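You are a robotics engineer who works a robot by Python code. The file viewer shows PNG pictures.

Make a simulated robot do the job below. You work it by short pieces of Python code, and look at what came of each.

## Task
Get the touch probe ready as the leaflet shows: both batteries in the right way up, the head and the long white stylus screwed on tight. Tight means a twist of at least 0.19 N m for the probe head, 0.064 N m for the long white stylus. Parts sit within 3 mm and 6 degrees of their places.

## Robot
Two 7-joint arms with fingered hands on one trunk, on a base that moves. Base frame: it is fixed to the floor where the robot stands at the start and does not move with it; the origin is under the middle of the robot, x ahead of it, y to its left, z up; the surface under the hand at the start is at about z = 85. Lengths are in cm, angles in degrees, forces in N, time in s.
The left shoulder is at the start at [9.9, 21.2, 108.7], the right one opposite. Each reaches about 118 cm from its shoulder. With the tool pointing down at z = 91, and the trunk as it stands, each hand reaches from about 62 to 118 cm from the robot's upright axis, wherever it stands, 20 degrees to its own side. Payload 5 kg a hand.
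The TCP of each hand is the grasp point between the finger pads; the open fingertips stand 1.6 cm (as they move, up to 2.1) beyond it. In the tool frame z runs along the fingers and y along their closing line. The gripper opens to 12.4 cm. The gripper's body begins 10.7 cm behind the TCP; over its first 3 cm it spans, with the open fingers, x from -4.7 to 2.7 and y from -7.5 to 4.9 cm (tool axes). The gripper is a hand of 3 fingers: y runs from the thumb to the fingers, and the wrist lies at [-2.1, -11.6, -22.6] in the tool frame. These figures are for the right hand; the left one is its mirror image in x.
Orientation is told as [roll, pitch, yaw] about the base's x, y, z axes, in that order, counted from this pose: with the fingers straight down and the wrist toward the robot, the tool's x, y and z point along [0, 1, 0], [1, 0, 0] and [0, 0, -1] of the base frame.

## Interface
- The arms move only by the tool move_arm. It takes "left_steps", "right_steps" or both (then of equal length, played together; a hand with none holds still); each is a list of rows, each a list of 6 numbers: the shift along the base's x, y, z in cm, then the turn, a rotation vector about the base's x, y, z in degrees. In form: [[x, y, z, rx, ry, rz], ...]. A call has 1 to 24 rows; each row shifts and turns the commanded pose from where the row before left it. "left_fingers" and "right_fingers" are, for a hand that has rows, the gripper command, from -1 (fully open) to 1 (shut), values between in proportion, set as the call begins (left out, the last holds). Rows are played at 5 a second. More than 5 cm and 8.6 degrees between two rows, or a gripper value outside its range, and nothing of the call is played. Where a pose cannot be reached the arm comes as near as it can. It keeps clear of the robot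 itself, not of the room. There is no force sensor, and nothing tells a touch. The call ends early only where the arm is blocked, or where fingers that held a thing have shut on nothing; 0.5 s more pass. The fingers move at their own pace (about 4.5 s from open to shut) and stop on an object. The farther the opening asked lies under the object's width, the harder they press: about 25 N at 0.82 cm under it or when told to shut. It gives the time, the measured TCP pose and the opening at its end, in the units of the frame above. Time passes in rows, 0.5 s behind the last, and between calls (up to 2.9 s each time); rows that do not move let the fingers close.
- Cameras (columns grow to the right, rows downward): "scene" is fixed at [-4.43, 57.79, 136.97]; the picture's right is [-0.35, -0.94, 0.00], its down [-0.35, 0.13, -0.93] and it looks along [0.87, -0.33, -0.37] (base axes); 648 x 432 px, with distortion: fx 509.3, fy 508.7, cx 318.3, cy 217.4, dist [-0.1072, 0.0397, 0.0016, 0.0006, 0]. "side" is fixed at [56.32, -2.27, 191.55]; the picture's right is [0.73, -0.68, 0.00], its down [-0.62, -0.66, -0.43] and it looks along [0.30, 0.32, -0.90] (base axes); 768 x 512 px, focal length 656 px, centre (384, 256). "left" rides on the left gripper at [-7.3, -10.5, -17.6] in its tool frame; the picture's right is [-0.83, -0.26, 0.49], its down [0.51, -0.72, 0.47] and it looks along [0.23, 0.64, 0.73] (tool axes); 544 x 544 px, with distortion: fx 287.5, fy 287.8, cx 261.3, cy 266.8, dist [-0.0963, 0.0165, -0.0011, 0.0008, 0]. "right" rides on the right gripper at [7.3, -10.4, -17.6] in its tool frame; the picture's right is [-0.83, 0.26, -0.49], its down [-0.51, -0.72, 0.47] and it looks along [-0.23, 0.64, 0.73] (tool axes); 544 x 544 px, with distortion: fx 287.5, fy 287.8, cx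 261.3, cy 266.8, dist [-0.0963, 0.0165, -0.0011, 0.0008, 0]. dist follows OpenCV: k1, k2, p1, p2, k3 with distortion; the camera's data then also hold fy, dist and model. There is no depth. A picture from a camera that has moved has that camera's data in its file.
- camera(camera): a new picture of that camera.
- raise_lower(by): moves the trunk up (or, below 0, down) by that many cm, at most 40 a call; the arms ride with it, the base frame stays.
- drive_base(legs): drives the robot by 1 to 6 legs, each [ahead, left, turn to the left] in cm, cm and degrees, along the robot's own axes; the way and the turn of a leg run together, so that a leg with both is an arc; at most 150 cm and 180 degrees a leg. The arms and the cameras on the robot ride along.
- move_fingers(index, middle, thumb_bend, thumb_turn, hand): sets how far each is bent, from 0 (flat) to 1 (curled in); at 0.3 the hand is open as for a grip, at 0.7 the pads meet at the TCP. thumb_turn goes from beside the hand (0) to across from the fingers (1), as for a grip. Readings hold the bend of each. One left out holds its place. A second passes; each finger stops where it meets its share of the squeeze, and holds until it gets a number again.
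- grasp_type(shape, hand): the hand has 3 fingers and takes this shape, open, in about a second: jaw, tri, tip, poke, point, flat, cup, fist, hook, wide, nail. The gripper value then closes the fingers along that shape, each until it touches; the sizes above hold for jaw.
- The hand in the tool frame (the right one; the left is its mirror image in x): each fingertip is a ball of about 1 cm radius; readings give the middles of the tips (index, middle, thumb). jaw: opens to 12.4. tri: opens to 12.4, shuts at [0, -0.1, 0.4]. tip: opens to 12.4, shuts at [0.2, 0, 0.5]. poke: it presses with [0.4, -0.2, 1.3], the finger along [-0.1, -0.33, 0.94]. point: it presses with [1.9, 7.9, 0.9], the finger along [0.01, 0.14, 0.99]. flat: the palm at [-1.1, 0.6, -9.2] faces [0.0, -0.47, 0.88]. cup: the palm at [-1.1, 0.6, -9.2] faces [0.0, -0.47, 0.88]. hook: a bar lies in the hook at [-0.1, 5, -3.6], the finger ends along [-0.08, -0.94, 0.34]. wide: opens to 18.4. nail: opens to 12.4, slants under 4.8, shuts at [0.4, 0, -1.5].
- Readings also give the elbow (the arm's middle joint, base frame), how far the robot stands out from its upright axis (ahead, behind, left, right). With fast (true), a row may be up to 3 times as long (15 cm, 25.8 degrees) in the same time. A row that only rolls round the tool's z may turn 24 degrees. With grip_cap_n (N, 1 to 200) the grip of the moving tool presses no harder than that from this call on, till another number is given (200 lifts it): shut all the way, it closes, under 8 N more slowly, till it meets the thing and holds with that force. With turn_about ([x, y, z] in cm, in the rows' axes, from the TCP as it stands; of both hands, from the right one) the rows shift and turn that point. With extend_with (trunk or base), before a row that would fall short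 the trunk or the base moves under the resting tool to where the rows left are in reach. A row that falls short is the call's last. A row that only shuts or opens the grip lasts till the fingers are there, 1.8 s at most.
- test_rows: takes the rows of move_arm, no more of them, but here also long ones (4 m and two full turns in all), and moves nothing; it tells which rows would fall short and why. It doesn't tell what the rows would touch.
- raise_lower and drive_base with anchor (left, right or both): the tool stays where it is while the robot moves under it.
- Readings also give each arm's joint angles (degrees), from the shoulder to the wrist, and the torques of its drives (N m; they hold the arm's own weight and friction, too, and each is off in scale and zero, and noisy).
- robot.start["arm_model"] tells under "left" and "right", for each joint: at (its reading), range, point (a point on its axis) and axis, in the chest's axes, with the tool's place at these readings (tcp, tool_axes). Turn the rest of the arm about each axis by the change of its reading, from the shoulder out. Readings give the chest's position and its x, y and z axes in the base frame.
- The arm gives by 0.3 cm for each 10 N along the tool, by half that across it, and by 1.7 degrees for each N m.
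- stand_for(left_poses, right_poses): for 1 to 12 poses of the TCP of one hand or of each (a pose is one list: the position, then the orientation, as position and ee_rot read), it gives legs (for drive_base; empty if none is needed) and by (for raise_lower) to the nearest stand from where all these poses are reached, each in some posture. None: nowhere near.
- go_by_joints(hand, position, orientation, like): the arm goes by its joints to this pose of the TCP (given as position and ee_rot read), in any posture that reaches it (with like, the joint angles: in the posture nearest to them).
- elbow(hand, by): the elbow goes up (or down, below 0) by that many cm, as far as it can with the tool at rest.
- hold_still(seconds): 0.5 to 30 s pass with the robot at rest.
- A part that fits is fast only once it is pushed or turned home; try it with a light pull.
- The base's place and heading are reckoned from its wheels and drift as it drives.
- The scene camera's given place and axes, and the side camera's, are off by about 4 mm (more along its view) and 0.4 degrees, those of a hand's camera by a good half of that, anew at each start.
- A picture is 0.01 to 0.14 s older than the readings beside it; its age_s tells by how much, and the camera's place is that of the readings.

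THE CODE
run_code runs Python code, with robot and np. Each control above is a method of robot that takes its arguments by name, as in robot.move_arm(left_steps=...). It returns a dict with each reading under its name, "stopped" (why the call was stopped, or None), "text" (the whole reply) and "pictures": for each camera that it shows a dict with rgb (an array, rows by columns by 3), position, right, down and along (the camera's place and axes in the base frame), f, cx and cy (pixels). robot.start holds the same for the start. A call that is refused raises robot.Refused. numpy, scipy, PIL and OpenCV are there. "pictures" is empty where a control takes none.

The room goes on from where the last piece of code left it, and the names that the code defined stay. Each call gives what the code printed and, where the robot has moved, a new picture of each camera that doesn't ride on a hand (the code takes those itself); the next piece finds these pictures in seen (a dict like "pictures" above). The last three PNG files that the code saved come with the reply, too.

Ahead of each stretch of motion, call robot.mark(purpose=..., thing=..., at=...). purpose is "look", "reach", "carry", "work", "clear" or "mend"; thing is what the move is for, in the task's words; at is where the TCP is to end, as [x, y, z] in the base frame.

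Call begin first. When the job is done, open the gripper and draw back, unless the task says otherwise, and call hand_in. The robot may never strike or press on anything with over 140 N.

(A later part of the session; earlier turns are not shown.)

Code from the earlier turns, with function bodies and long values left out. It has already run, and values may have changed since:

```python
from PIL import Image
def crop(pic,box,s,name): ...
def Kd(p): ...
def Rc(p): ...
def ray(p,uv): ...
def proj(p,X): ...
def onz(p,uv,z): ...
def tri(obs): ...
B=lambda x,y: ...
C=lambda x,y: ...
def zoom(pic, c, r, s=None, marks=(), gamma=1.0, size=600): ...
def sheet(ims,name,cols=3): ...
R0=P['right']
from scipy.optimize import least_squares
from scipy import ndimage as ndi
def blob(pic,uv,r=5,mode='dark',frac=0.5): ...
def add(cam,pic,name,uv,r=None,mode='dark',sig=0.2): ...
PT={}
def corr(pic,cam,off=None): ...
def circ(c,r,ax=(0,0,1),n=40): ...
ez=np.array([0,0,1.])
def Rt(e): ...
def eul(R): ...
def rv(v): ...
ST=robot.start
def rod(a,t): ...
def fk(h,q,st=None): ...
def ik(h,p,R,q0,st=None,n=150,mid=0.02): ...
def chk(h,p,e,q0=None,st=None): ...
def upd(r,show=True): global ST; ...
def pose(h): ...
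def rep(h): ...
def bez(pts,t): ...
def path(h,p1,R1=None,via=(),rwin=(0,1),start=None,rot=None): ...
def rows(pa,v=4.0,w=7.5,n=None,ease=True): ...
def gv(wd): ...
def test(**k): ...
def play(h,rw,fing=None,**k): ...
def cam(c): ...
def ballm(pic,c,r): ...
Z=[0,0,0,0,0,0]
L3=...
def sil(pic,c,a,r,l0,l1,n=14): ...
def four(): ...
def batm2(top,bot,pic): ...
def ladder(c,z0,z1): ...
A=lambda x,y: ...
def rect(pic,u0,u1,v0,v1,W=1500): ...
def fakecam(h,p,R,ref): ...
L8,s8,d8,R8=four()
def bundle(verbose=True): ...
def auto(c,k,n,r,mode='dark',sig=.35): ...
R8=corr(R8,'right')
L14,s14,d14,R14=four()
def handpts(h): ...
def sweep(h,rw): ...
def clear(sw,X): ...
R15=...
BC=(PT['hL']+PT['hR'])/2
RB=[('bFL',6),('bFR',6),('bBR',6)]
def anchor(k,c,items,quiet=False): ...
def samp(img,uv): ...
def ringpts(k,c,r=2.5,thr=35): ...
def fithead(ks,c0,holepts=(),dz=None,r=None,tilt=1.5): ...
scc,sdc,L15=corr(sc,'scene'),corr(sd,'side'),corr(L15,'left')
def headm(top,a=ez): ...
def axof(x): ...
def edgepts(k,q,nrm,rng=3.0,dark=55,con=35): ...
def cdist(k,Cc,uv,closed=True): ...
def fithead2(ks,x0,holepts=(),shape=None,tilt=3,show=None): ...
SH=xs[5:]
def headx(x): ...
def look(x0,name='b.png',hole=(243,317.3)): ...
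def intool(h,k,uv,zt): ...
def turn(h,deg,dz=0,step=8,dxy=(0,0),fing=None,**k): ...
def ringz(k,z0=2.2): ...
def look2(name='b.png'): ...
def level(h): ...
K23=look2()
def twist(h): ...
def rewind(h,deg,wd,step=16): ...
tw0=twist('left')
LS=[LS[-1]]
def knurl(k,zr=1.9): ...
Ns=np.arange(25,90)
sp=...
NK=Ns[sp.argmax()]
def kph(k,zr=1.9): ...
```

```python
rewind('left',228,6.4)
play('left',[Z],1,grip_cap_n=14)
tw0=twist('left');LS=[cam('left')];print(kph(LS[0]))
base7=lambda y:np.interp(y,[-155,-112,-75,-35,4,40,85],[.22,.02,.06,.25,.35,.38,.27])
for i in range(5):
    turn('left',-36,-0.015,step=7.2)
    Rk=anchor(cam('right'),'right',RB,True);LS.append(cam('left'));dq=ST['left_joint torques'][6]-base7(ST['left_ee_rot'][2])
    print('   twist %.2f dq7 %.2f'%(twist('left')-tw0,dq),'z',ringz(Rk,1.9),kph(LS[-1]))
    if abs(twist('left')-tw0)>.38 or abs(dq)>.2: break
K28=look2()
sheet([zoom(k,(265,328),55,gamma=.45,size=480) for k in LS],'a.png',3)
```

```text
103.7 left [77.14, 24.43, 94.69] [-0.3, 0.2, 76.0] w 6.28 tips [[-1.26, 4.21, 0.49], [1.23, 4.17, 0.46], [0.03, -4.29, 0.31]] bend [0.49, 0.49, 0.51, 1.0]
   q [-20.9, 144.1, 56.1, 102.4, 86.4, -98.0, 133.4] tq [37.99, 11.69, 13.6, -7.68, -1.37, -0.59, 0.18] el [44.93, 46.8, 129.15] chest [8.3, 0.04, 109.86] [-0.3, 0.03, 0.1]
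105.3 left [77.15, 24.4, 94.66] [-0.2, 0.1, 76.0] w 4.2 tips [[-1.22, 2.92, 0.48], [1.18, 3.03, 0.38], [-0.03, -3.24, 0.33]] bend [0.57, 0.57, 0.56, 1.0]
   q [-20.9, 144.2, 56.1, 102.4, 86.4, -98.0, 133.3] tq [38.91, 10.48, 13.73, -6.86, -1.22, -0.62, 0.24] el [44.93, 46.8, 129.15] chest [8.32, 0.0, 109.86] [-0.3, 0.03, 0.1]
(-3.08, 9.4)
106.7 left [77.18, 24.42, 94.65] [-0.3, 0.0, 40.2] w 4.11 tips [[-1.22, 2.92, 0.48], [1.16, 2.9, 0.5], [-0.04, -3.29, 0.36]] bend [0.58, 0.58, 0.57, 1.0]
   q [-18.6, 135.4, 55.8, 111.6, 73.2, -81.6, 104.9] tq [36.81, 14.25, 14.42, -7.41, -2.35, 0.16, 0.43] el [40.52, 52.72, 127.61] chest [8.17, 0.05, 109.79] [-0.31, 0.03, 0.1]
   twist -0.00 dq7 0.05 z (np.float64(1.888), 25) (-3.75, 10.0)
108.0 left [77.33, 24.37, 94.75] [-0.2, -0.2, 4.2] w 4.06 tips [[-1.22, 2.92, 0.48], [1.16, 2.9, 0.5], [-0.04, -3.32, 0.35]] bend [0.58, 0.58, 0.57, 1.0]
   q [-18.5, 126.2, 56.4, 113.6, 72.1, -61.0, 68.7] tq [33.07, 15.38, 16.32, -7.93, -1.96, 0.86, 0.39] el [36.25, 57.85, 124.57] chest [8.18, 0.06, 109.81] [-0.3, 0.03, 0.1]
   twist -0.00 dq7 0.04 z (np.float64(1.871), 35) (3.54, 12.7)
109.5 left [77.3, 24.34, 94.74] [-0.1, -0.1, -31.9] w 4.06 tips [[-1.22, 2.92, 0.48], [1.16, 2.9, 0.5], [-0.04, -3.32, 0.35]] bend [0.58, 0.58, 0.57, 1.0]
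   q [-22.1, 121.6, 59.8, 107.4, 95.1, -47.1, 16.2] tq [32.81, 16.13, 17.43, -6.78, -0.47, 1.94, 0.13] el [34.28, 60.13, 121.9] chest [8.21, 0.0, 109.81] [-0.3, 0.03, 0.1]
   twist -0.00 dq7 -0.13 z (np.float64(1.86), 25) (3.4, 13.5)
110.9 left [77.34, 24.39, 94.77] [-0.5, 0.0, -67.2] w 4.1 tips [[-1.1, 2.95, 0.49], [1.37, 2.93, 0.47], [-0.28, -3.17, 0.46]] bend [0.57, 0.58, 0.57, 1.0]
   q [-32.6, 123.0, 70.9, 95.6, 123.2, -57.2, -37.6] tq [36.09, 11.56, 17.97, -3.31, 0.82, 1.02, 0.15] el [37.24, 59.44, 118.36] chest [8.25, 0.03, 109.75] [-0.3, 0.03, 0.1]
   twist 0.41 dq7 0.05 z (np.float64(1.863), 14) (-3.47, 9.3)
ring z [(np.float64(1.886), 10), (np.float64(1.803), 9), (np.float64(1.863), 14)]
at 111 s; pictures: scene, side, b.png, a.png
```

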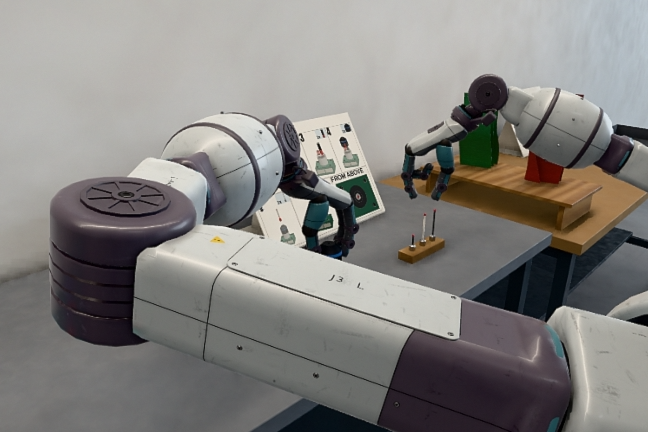

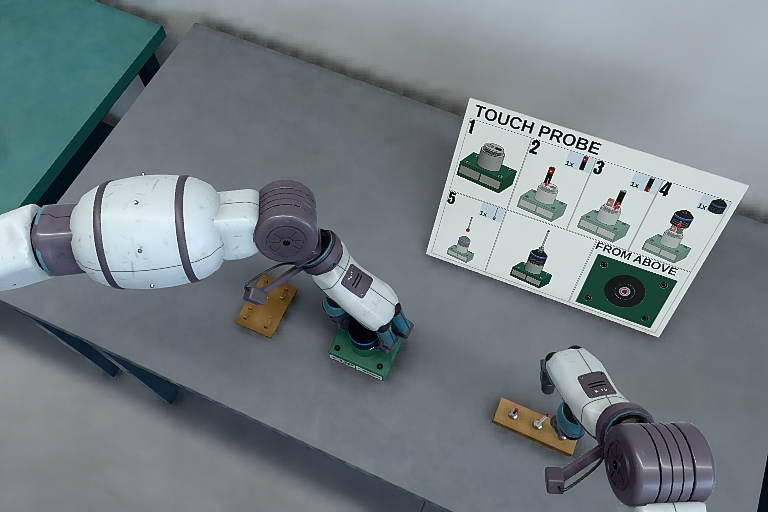

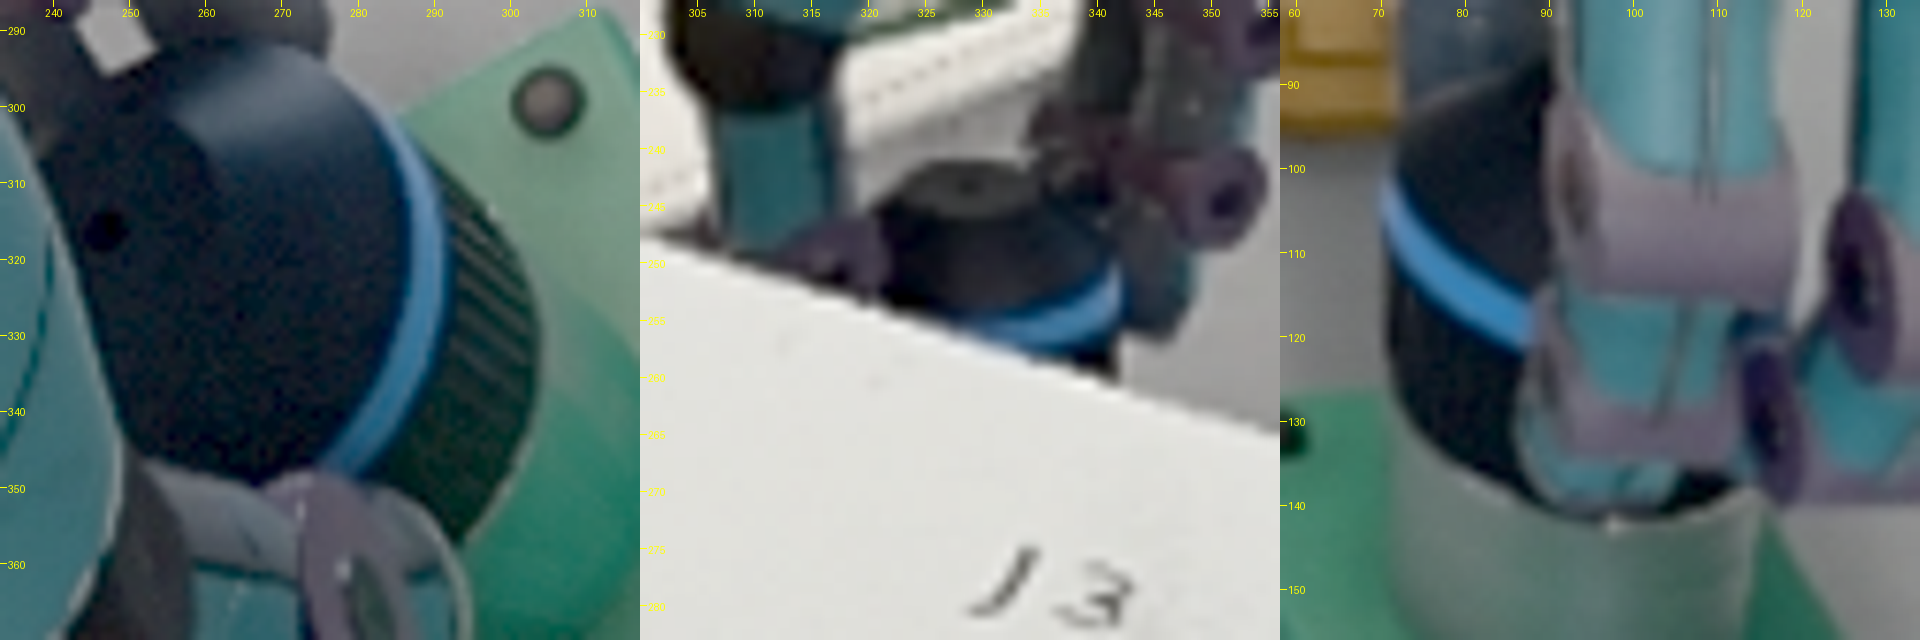

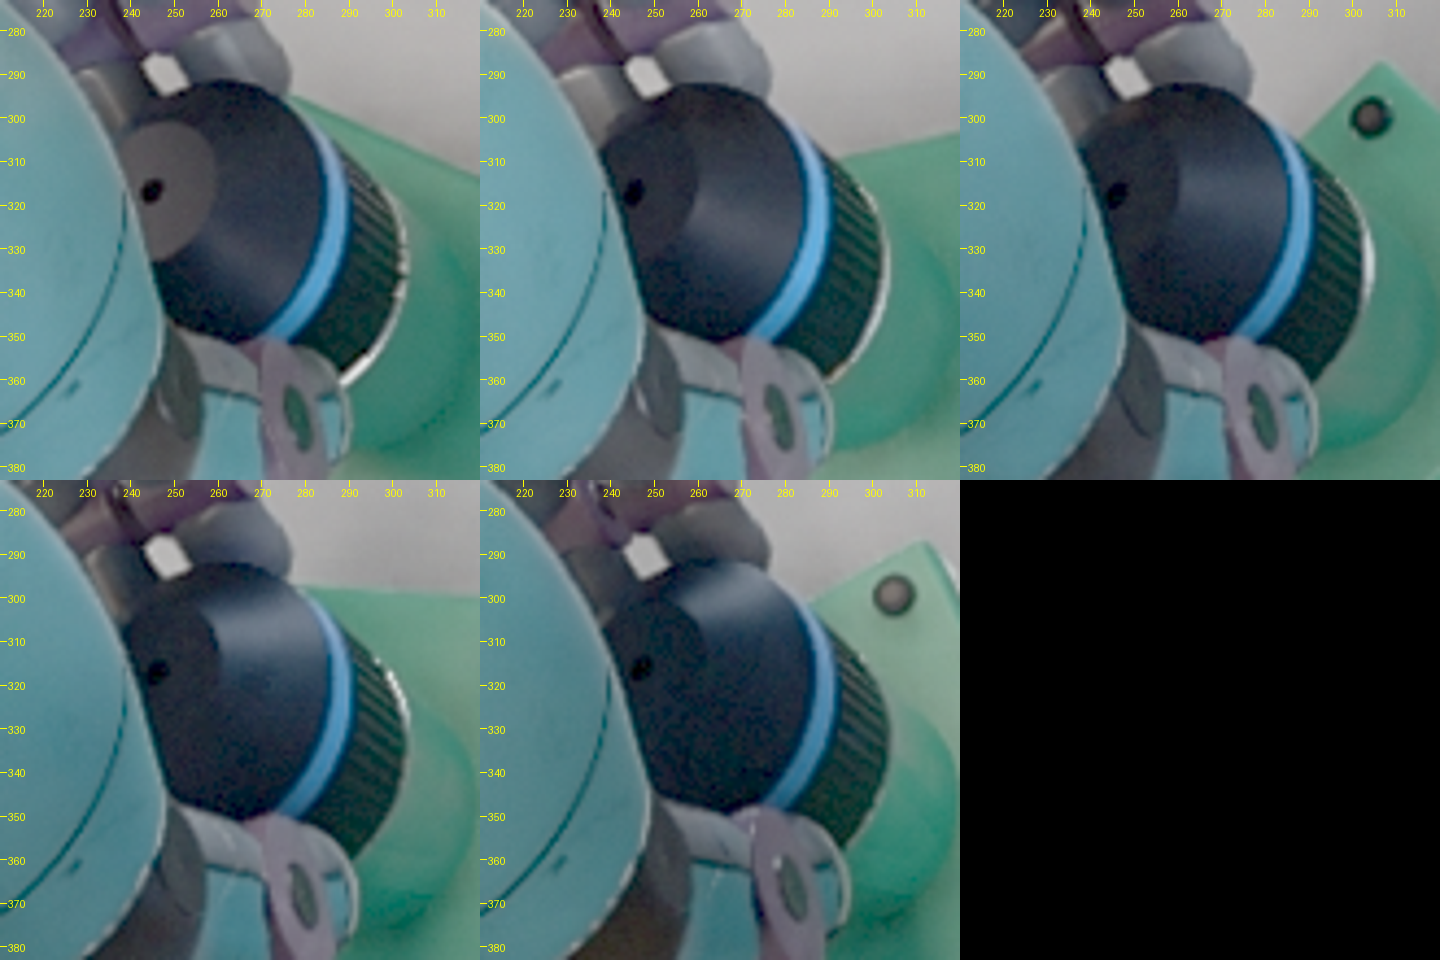

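```python
LS=[LS[-1]];cmd=-67.9
for i in range(3):
    turn('left',-3,0,step=1.5);cmd-=3
    LS.append(cam('left'));print('   twist %.2f lag %.2f'%(twist('left')-tw0,ST['left_ee_rot'][2]-cmd),kph(LS[-1],1.86))
sheet([zoom(k,(280,325),36,gamma=.45,size=480) for k in LS],'a.png',4)
```

```text
111.6 left [77.34, 24.38, 94.76] [-0.4, -0.2, -69.9] w 4.03 tips [[-1.1, 2.95, 0.49], [1.37, 2.93, 0.47], [-0.21, -3.2, 0.42]] bend [0.57, 0.58, 0.57, 1.0]
   q [-33.3, 123.3, 71.7, 94.6, 124.7, -58.5, -41.0] tq [37.38, 12.16, 17.69, -4.05, 0.27, 1.35, -0.03] el [37.29, 59.48, 117.65] chest [8.22, 0.04, 109.75] [-0.3, 0.03, 0.1]
   twist 0.33 lag 1.00 (-3.49, 7.9)
112.3 left [77.33, 24.37, 94.75] [-0.1, -0.1, -73.3] w 4.08 tips [[-1.1, 2.95, 0.49], [1.37, 2.93, 0.47], [-0.26, -3.29, 0.42]] bend [0.57, 0.58, 0.57, 1.0]
   q [-33.9, 123.8, 72.3, 93.6, 126.0, -60.1, -44.7] tq [37.05, 12.58, 18.17, -4.39, 0.54, 1.0, -0.09] el [38.06, 59.03, 117.62] chest [8.22, 0.04, 109.75] [-0.3, 0.03, 0.1]
   twist 0.39 lag 0.60 (-3.11, 10.5)
113.1 left [77.32, 24.4, 94.77] [-0.2, 0.0, -76.0] w 3.98 tips [[-1.31, 3.04, 0.56], [1.37, 2.93, 0.47], [-0.08, -3.17, 0.41]] bend [0.57, 0.58, 0.57, 1.0]
   q [-34.5, 124.3, 73.0, 92.4, 127.6, -62.0, -48.1] tq [37.76, 12.48, 17.33, -1.99, 1.02, 0.36, -0.03] el [38.3, 58.93, 117.64] chest [8.26, 0.04, 109.74] [-0.29, 0.03, 0.1]
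   twist 0.10 lag 0.90 (2.25, 10.5)
at 113 s; pictures: scene, side, a.png
```

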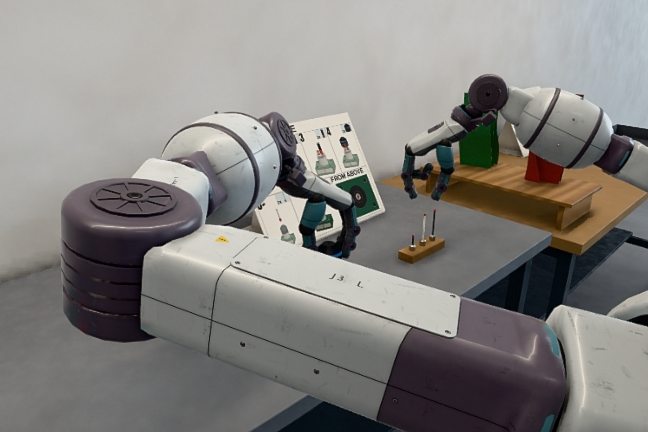

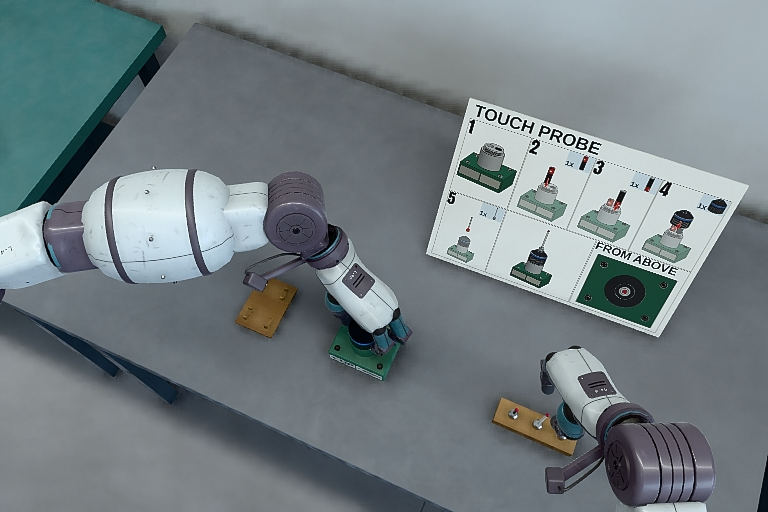

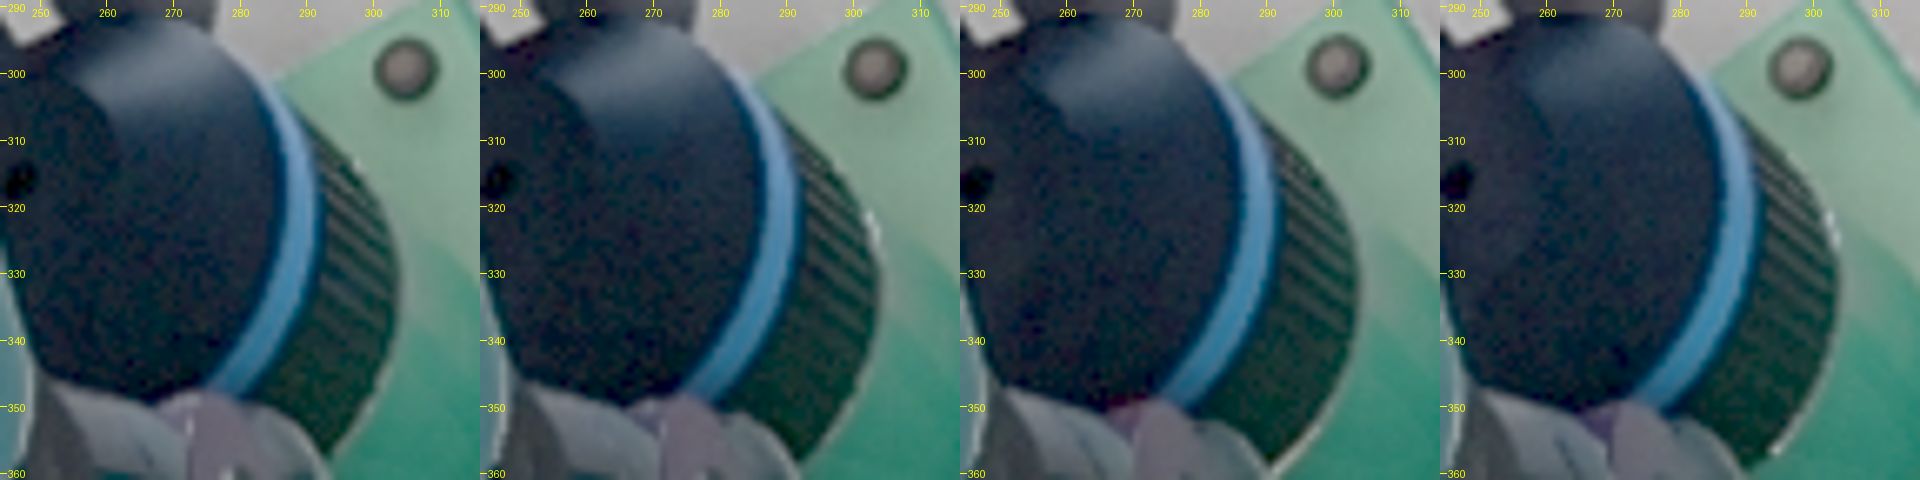

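```python
def wrench(h,q,dt,sig=np.array([1.2,1.2,.6,.6,.22,.18,.08]),pri=np.array([10,10,10,.3,.3,1.])):
    pp,RR,ps,ax=fk(h,q);A=np.c_[np.cross(ax,(pp-ps)/100),ax]/sig[:,None]
    Cv=np.linalg.inv(A.T@A+np.diag(1/pri**2));return Cv@A.T@(dt/sig),np.sqrt(np.diag(Cv))
b=np.mean([[37.93,12.69,17.99,-5.72,0.06,1.59,0.02],[39.18,11.39,17.97,-6.34,0.07,1.55,0.06],[38.09,10.47,18.01,-6.86,-0.28,1.32,0.1]],0)
q=ST['left_joint angles']
for t in([36.09,11.56,17.97,-3.31,0.82,1.02,0.15],[37.38,12.16,17.69,-4.05,0.27,1.35,-0.03],[37.05,12.58,18.17,-4.39,0.54,1.0,-0.09],[37.76,12.48,17.33,-1.99,1.02,0.36,-0.03]):
    print(*wrench('left',q,np.array(t)-b))
pp,RR,ps,ax=fk('left',q);print(np.c_[np.cross(ax,(pp-ps)/100),ax])
```

```text
[-3.9  -2.8  -1.22 -0.09 -0.13 -0.06] [1.29 1.04 1.03 0.24 0.27 0.18]
[-1.74 -2.43 -1.5   0.04 -0.16 -0.13] [1.29 1.04 1.03 0.24 0.27 0.18]
[-2.36 -1.79 -0.42 -0.02 -0.01 -0.35] [1.29 1.04 1.03 0.24 0.27 0.18]
[-6.26 -2.9  -0.98  0.02 -0.16 -0.37] [1.29 1.04 1.03 0.24 0.27 0.18]
[[ 0.14 -0.    0.67 -0.   -1.    0.  ]
 [ 0.03 -0.59  0.01  0.33 -0.   -0.94]
 [ 0.12 -0.2   0.54 -0.53 -0.83 -0.19]
 [-0.37 -0.36 -0.09  0.09  0.16 -0.98]
 [-0.13 -0.18  0.09 -0.82  0.57  0.02]
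 [ 0.22 -0.11  0.06 -0.5  -0.74  0.45]
 [-0.04 -0.03  0.01 -0.14  0.59  0.8 ]]
at 113 s; pictures: none, as the robot has not moved
```

```python
LS=[LS[-1]]
for i in range(3):
    turn('left',-3,0,step=1.5,fing=1,grip_cap_n=20);cmd-=3
    LS.append(cam('left'));print('   twist %.2f lag %.2f'%(twist('left')-tw0,ST['left_ee_rot'][2]-cmd),kph(LS[-1],1.86))
    f=(-75-ST['left_ee_rot'][2])/37; bb=b*(1-f)+f*np.array([43.97,8.28,17.57,-5.55,0.22,1.13,-0.01])
    print('   ',wrench('left',ST['left_joint angles'],np.array(ST['left_joint torques'])-bb)[0])
sheet([zoom(k,(268,325),50,gamma=.45,size=480) for k in LS],'a.png',4)
```

```text
113.7 left [77.34, 24.41, 94.73] [-0.2, -0.2, -78.5] w 4.09 tips [[-1.22, 3.02, 0.52], [1.3, 2.84, 0.48], [-0.19, -3.2, 0.33]] bend [0.57, 0.58, 0.57, 1.0]
   q [-35.1, 124.7, 73.5, 91.5, 128.7, -63.4, -51.0] tq [37.42, 12.44, 17.06, -1.96, 0.94, 0.52, -0.26] el [38.76, 58.59, 117.4] chest [8.25, 0.04, 109.75] [-0.3, 0.03, 0.1]
   twist 0.22 lag 1.40 (-0.68, 8.2)
    [-5.02 -3.4  -2.1  -0.04 -0.17 -0.58]
114.3 left [77.55, 24.58, 94.75] [-0.2, -0.1, -81.9] w 4.02 tips [[-1.37, 3.04, 0.53], [1.3, 2.84, 0.48], [0.27, -3.11, 0.33]] bend [0.56, 0.59, 0.57, 1.0]
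   q [-35.7, 125.5, 74.2, 90.0, 130.0, -65.4, -54.8] tq [38.79, 11.63, 17.07, -1.98, 1.72, -0.48, 0.08] el [39.31, 58.18, 117.53] chest [8.3, 0.03, 109.74] [-0.29, 0.03, 0.1]
   twist -0.32 lag 1.00 (-4.05, 10.6)
    [-8.8  -1.77  0.12 -0.17  0.03 -0.48]
115.0 left [77.57, 24.57, 94.74] [-0.5, -0.1, -84.8] w 4.0 tips [[-1.37, 3.04, 0.53], [1.3, 2.84, 0.48], [0.16, -3.13, 0.32]] bend [0.56, 0.59, 0.57, 1.0]
   q [-36.2, 126.2, 74.6, 88.7, 131.2, -67.5, -57.7] tq [38.38, 9.26, 16.31, -0.26, 1.83, -0.61, 0.19] el [40.04, 57.89, 117.26] chest [8.3, 0.05, 109.74] [-0.3, 0.03, 0.1]
   twist -0.21 lag 1.10 (0.78, 11.6)
    [-11.11  -2.39  -1.45  -0.24  -0.24  -0.25]
at 115 s; pictures: scene, side, a.png
```

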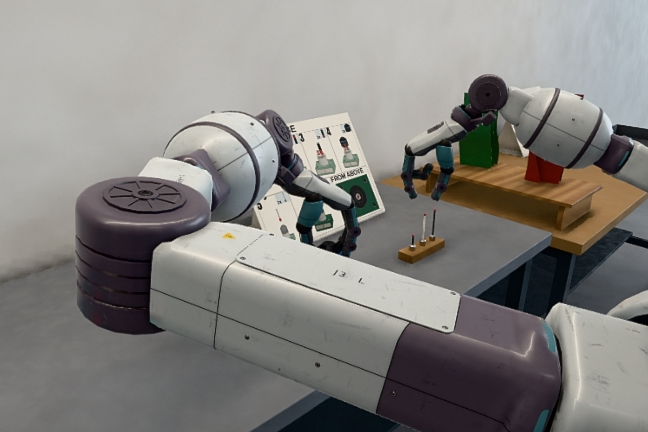

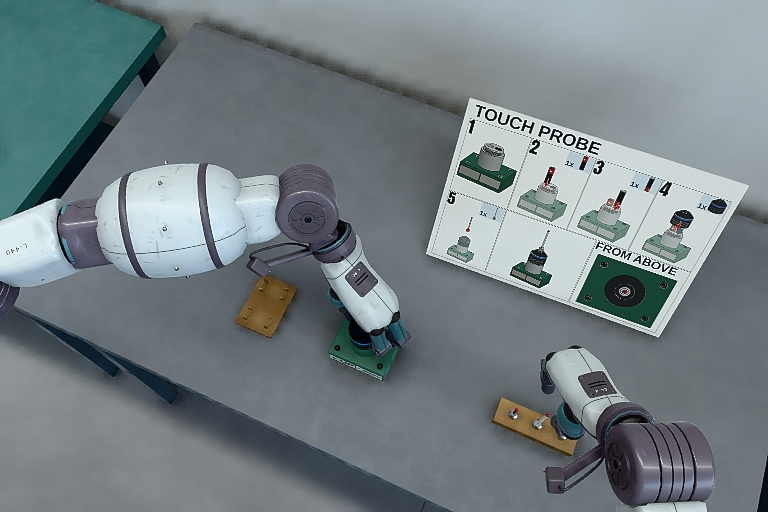

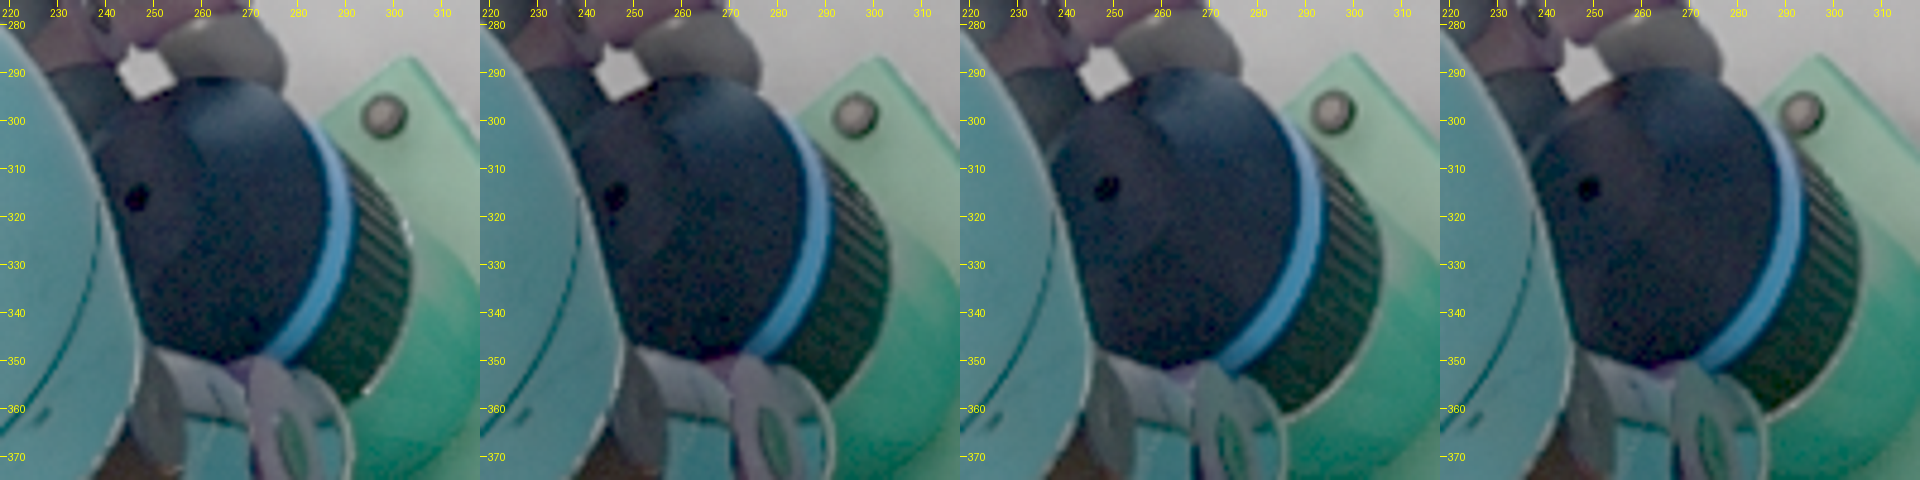

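```python
Rk=cam('right');sk=cam('scene');dk=cam('side');W=PT['ballW']
u,_=blob(Rk,proj(Rk,W)[0],5,'red');print(u,proj(Rk,W))
R15c=corr(R15,'right');R8c=corr(R8,'right');L3c=corr(L3,'left');R0c=corr(R0,'right')
print('block',tri([(scc,(398.2,250.6)),(sdc,(501.5,397.3)),(R0c,(220,292.3))]),tri([(scc,(412.6,256.3)),(sdc,(493.2,420)),(R0c,(220,312.3))]))
ms=[(circ([W[0],W[1],86.95],.75,n=24),'red'),(circ([W[0],W[1],87.95],.75,n=24),'lime'),(W,'cyan')]
sheet([zoom(k,proj(k,W-[0,0,z])[0],r,marks=m,size=600) for m in([],ms) for k,r,z in((R15c,14,6.3),(R8c,14,6.5),(scc,14,6.5))],'a.png')
sheet([zoom(k,proj(k,W-[0,0,z])[0],r,size=600) for k,r,z in((R15c,50,4),(L3c,20,6.5),(corr(L8,'left'),20,6))],'b.png')
```

```text
[234.46 345.92] [[235.16 346.81]]
block (array([87.22,  3.31, 86.94]), [0.06, 0.02, 0.05]) (array([83.56,  1.76, 86.88]), [0.02, 0.04, 0.05])
at 115 s; pictures: a.png, b.png
```

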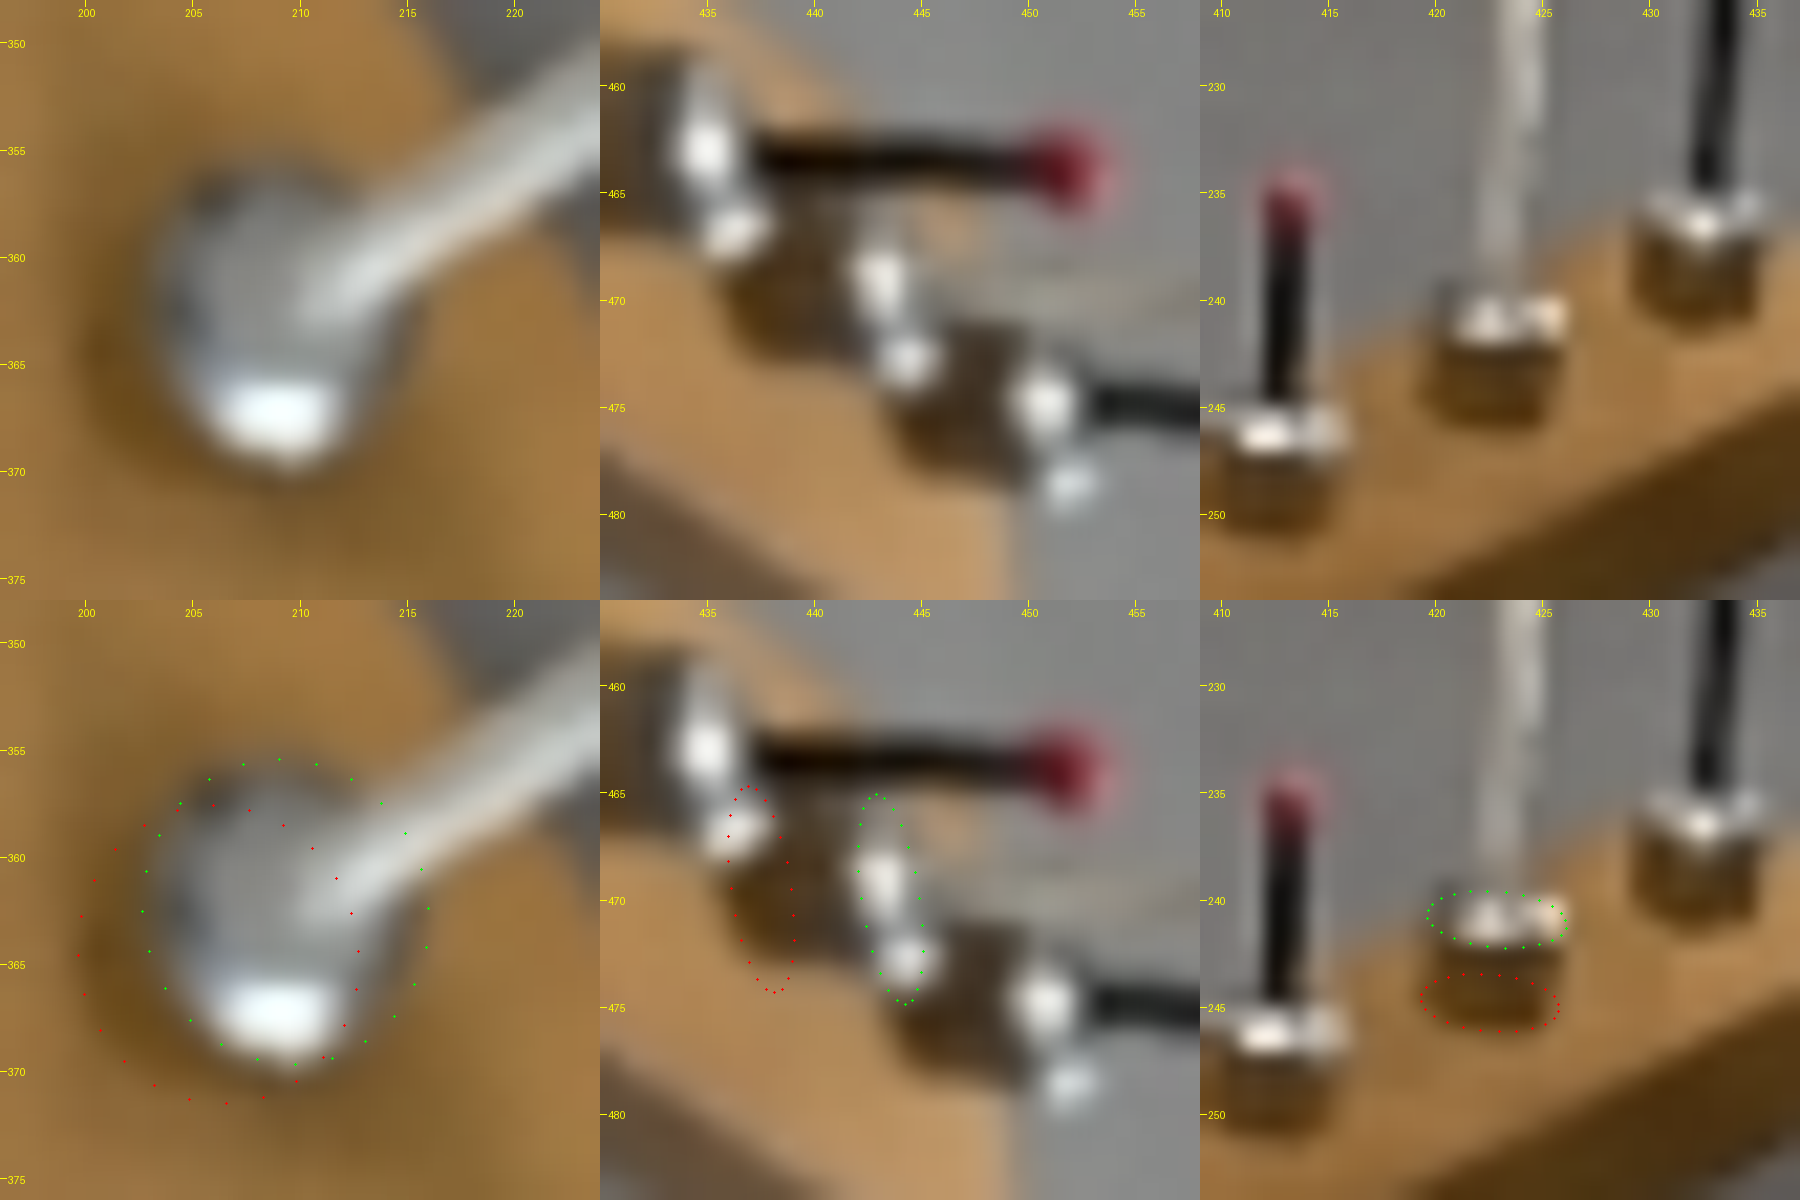

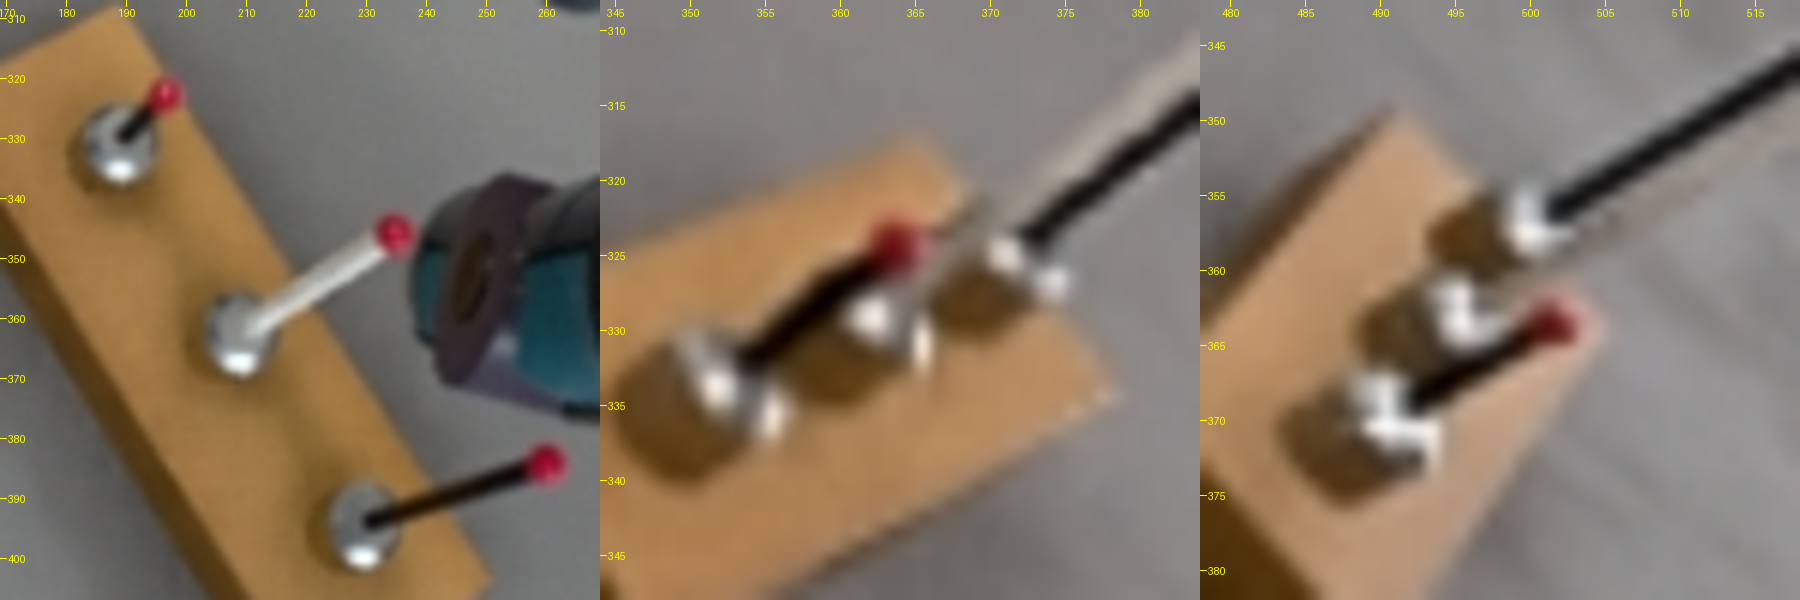

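```python
def toolgrid(p,R):
    return [(np.array([p+R@[0.1,y,z] for y in np.arange(-3.5,3.6,.25)]),c) for z,c in((0,'white'),(1,'cyan'),(1.5,'yellow'),(2,'red'))]
pa_,Ra_=np.array([78.09,22.92,94.61]),Rt([74.8,.3,23.8]);pb_,Rb_=np.array([81.85,56.16,101.04]),Rt([-54,0,8]);pc_,Rc_=pose('right')
def tb(k,p,R,tips): return [(ballm(k,p+R@np.array(tips[0]),.87),'lime'),(ballm(k,p+R@np.array(tips[1]),1.05),'lime')]
ims=[]
for k,p,R,tips,r in[(corr(d14,'side'),pa_,Ra_,[[.18,2.46,.52],[0,-2.65,.4]],28),(corr(d14,'side'),pb_,Rb_,[[-.2,2.36,.57],[0,-2.48,.43]],28),(K23[1],pc_,Rc_,[[.18,2.46,.52],[0,-2.6,.4]],24)]:
    ims.append(zoom(k,proj(k,p)[0],r,marks=toolgrid(p,R)+tb(k,p,R,tips),gamma=.7,size=640))
sheet(ims,'a.png')
```

```text
at 115 s; pictures: a.png
```

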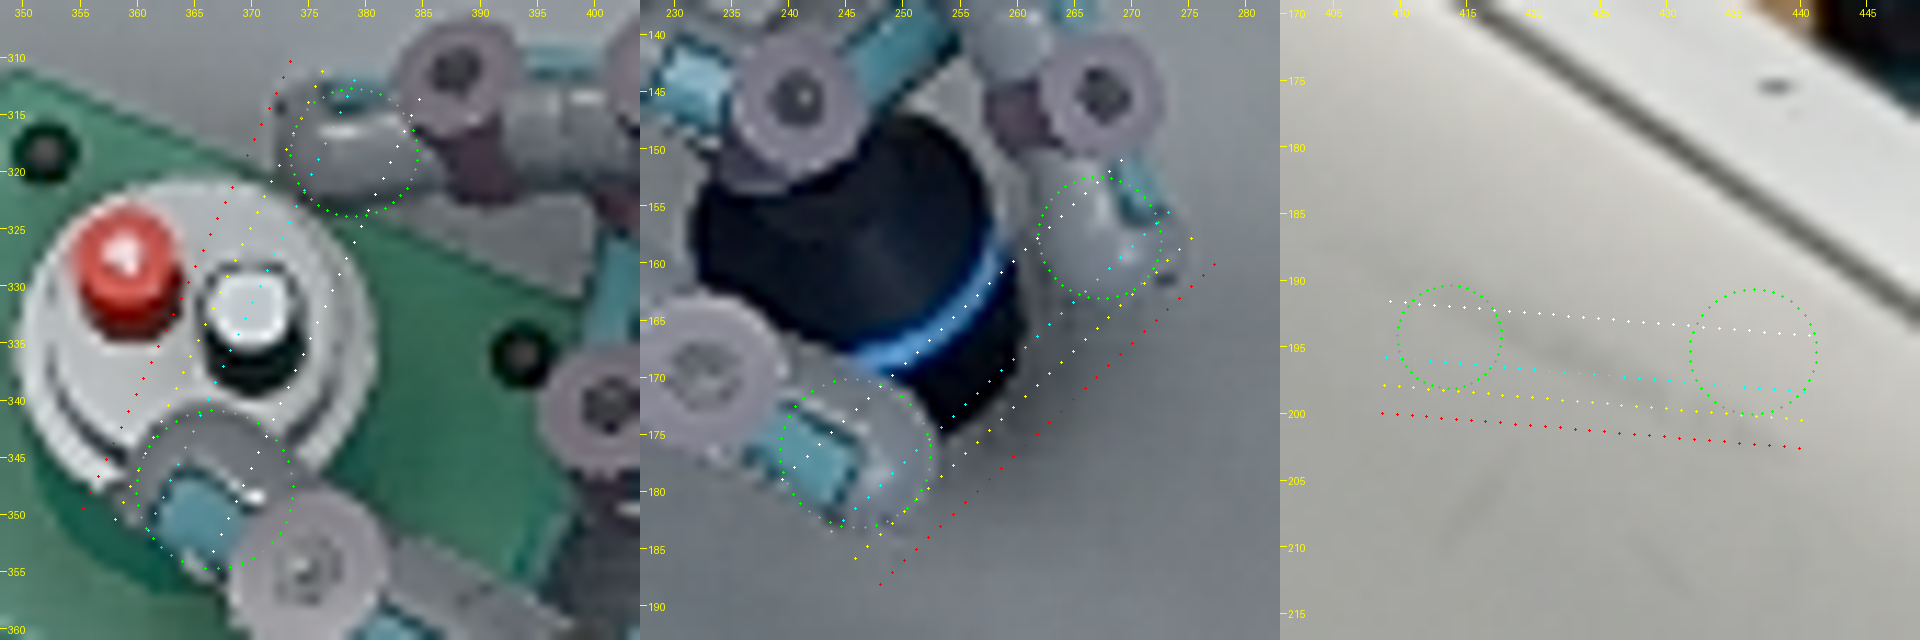

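```python
Lk=cam('left');upd(robot.camera(camera='right'),False)
pl,Rl=pose('left');pr,Rr=pose('right')
TL=np.array([84,45,91.5]);RL=Rt([0,0,-85]);HT=BC+[0,0,1.86+SH[0]]
k=fakecam('left',TL,RL,Lk);print(k['position'],proj(k,[HT,HT+[0,0,9],PT['bFL'],PT['bBL']]))
RS=Rt([6,-4,50]);gp_t=np.array([0.12,-0.1,0.45]);GS=np.array([W[0],W[1],89.5])-RS@gp_t;print(GS,RS.T@ez)
lw=[Z,Z,Z]+rows(path('left',TL,RL,via=[pl+[0,0,10],pl+[0,1,12],TL+[-1,-4,13]]),n=14)
rw=[Z]*10+rows(path('right',GS+[0,0,2.5],RS),n=7)
print(pl+np.cumsum(np.array(lw)[:,:3],0))
t=test(left_steps=lw,right_steps=rw)
```

```text
[ 75.63  54.72 109.22] [[253.47 104.49]
 [197.29  13.41]
 [324.63 154.  ]
 [289.36 188.7 ]]
[88.11 -3.56 89.94] [ 0.1   0.07 -0.99]
[[ 77.57  24.57  94.74]
 [ 77.57  24.57  94.74]
 [ 77.57  24.57  94.74]
 [ 77.57  24.58  96.08]
 [ 77.6   24.73  98.77]
 [ 77.77  25.35 101.37]
 [ 78.27  27.02 103.35]
 [ 79.06  29.49 103.99]
 [ 79.88  32.03 103.72]
 [ 80.68  34.46 102.92]
 [ 81.44  36.77 101.76]
 [ 82.13  38.9  100.28]
 [ 82.75  40.84  98.52]
 [ 83.28  42.52  96.5 ]
 [ 83.7   43.9   94.23]
 [ 83.92  44.7   92.39]
 [ 84.    45.    91.5 ]]
every row is in reach
left fingertips at the last pose, as now bent (base frame): [[82.5, 41.7, 91.0], [85.1, 42.2, 91.1], [83.6, 48.0, 91.2]]
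right fingertips at the last pose, as now bent (base frame): [[89.3, -1.6, 92.2], [88.8, -5.4, 98.1], [86.3, -5.5, 92.0]]
at 115 s; pictures: scene, side
```

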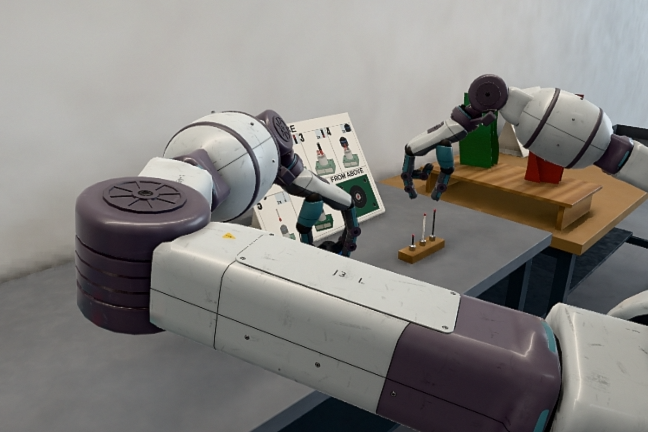

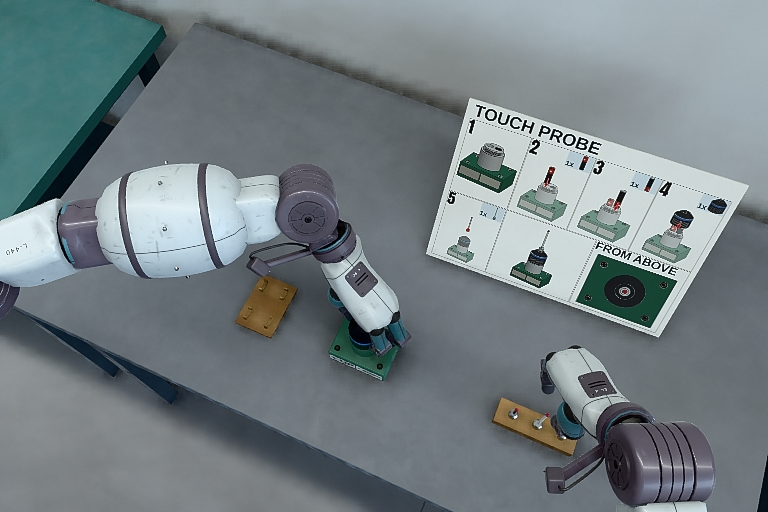

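```python
lw=[Z,Z,Z]+rows(path('left',TL,RL,via=[pl+[0,0,7.5],pl+[0,1,8],TL+[-2,-7,10]]),n=12)
rw=[Z]*8+rows(path('right',GS+[0,0,2.5],RS),n=7)
pp=pl+np.cumsum(np.array(lw)[:,:3],0);print(pp[3:11]); assert pp[(pp[:,1]>26.5)&(pp[:,1]<33),2].min()>99.3
robot.mark(purpose='clear',thing='probe head',at=TL.tolist())
upd(robot.move_arm(left_steps=lw,right_steps=rw,left_fingers=gv(7.5)));rep('left');rep('right')
L30,s30,d30,R30=four()
sheet([Image.fromarray(L30['rgb']).resize((900,900),Image.LANCZOS),Image.fromarray(R30['rgb']).resize((900,900),Image.LANCZOS)],'a.png',2)
def stym(b,a=ez): return [(circ(b,.7,a,24),'red'),(circ(b+a*1.05,.7,a,24),'lime'),(np.array([b+a*t for t in np.arange(-.5,7.8,.5)]),'blue'),(b+a*7.68,'cyan')]
SB=np.array([W[0],W[1],86.9])
sheet([zoom(k,proj(k,SB+[0,0,z])[0],r,marks=stym(SB),gamma=.7,size=640) for k,r,z in((R30,42,3),(s30,30,6),(L30,30,6))],'b.png')
```

```text
[[ 77.57  24.59  96.12]
 [ 77.66  24.97  98.85]
 [ 78.16  26.69 100.82]
 [ 78.99  29.29 101.13]
 [ 79.83  31.88 100.66]
 [ 80.64  34.37  99.81]
 [ 81.43  36.77  98.68]
 [ 82.16  39.04  97.3 ]]
119.9 left [83.59, 44.79, 91.56] [0.1, 0.2, -85.9] w 7.38 tips [[-1.24, 4.65, 0.5], [1.11, 4.8, 0.39], [-0.02, -4.8, 0.28]] bend [0.46, 0.46, 0.47, 0.99]
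   q [-43.3, 126.3, 77.2, 60.5, 134.0, -83.5, -82.2] tq [41.17, 10.04, 13.53, -2.76, 1.03, 0.22, 0.35] el [40.22, 57.36, 114.03] chest [8.13, -0.07, 110.24] [-0.3, 0.03, 0.1]
119.9 right [87.75, -3.66, 92.56] [5.6, -3.9, 50.0] w 2.93 tips [[0.18, 2.46, 0.52], [-1.2, -0.43, -5.72], [-0.06, -2.51, 0.39]] bend [0.6, 0.93, 0.61, 1.0]
   q [113.2, 32.9, -63.5, 83.8, 84.1, -67.3, -2.3] tq [56.16, 1.18, 27.81, -0.72, 0.66, 1.28, 0.1] el [50.87, -44.48, 101.48] chest [8.13, -0.07, 110.24] [-0.3, 0.03, 0.1]
at 120 s; pictures: scene, side, a.png, b.png
```

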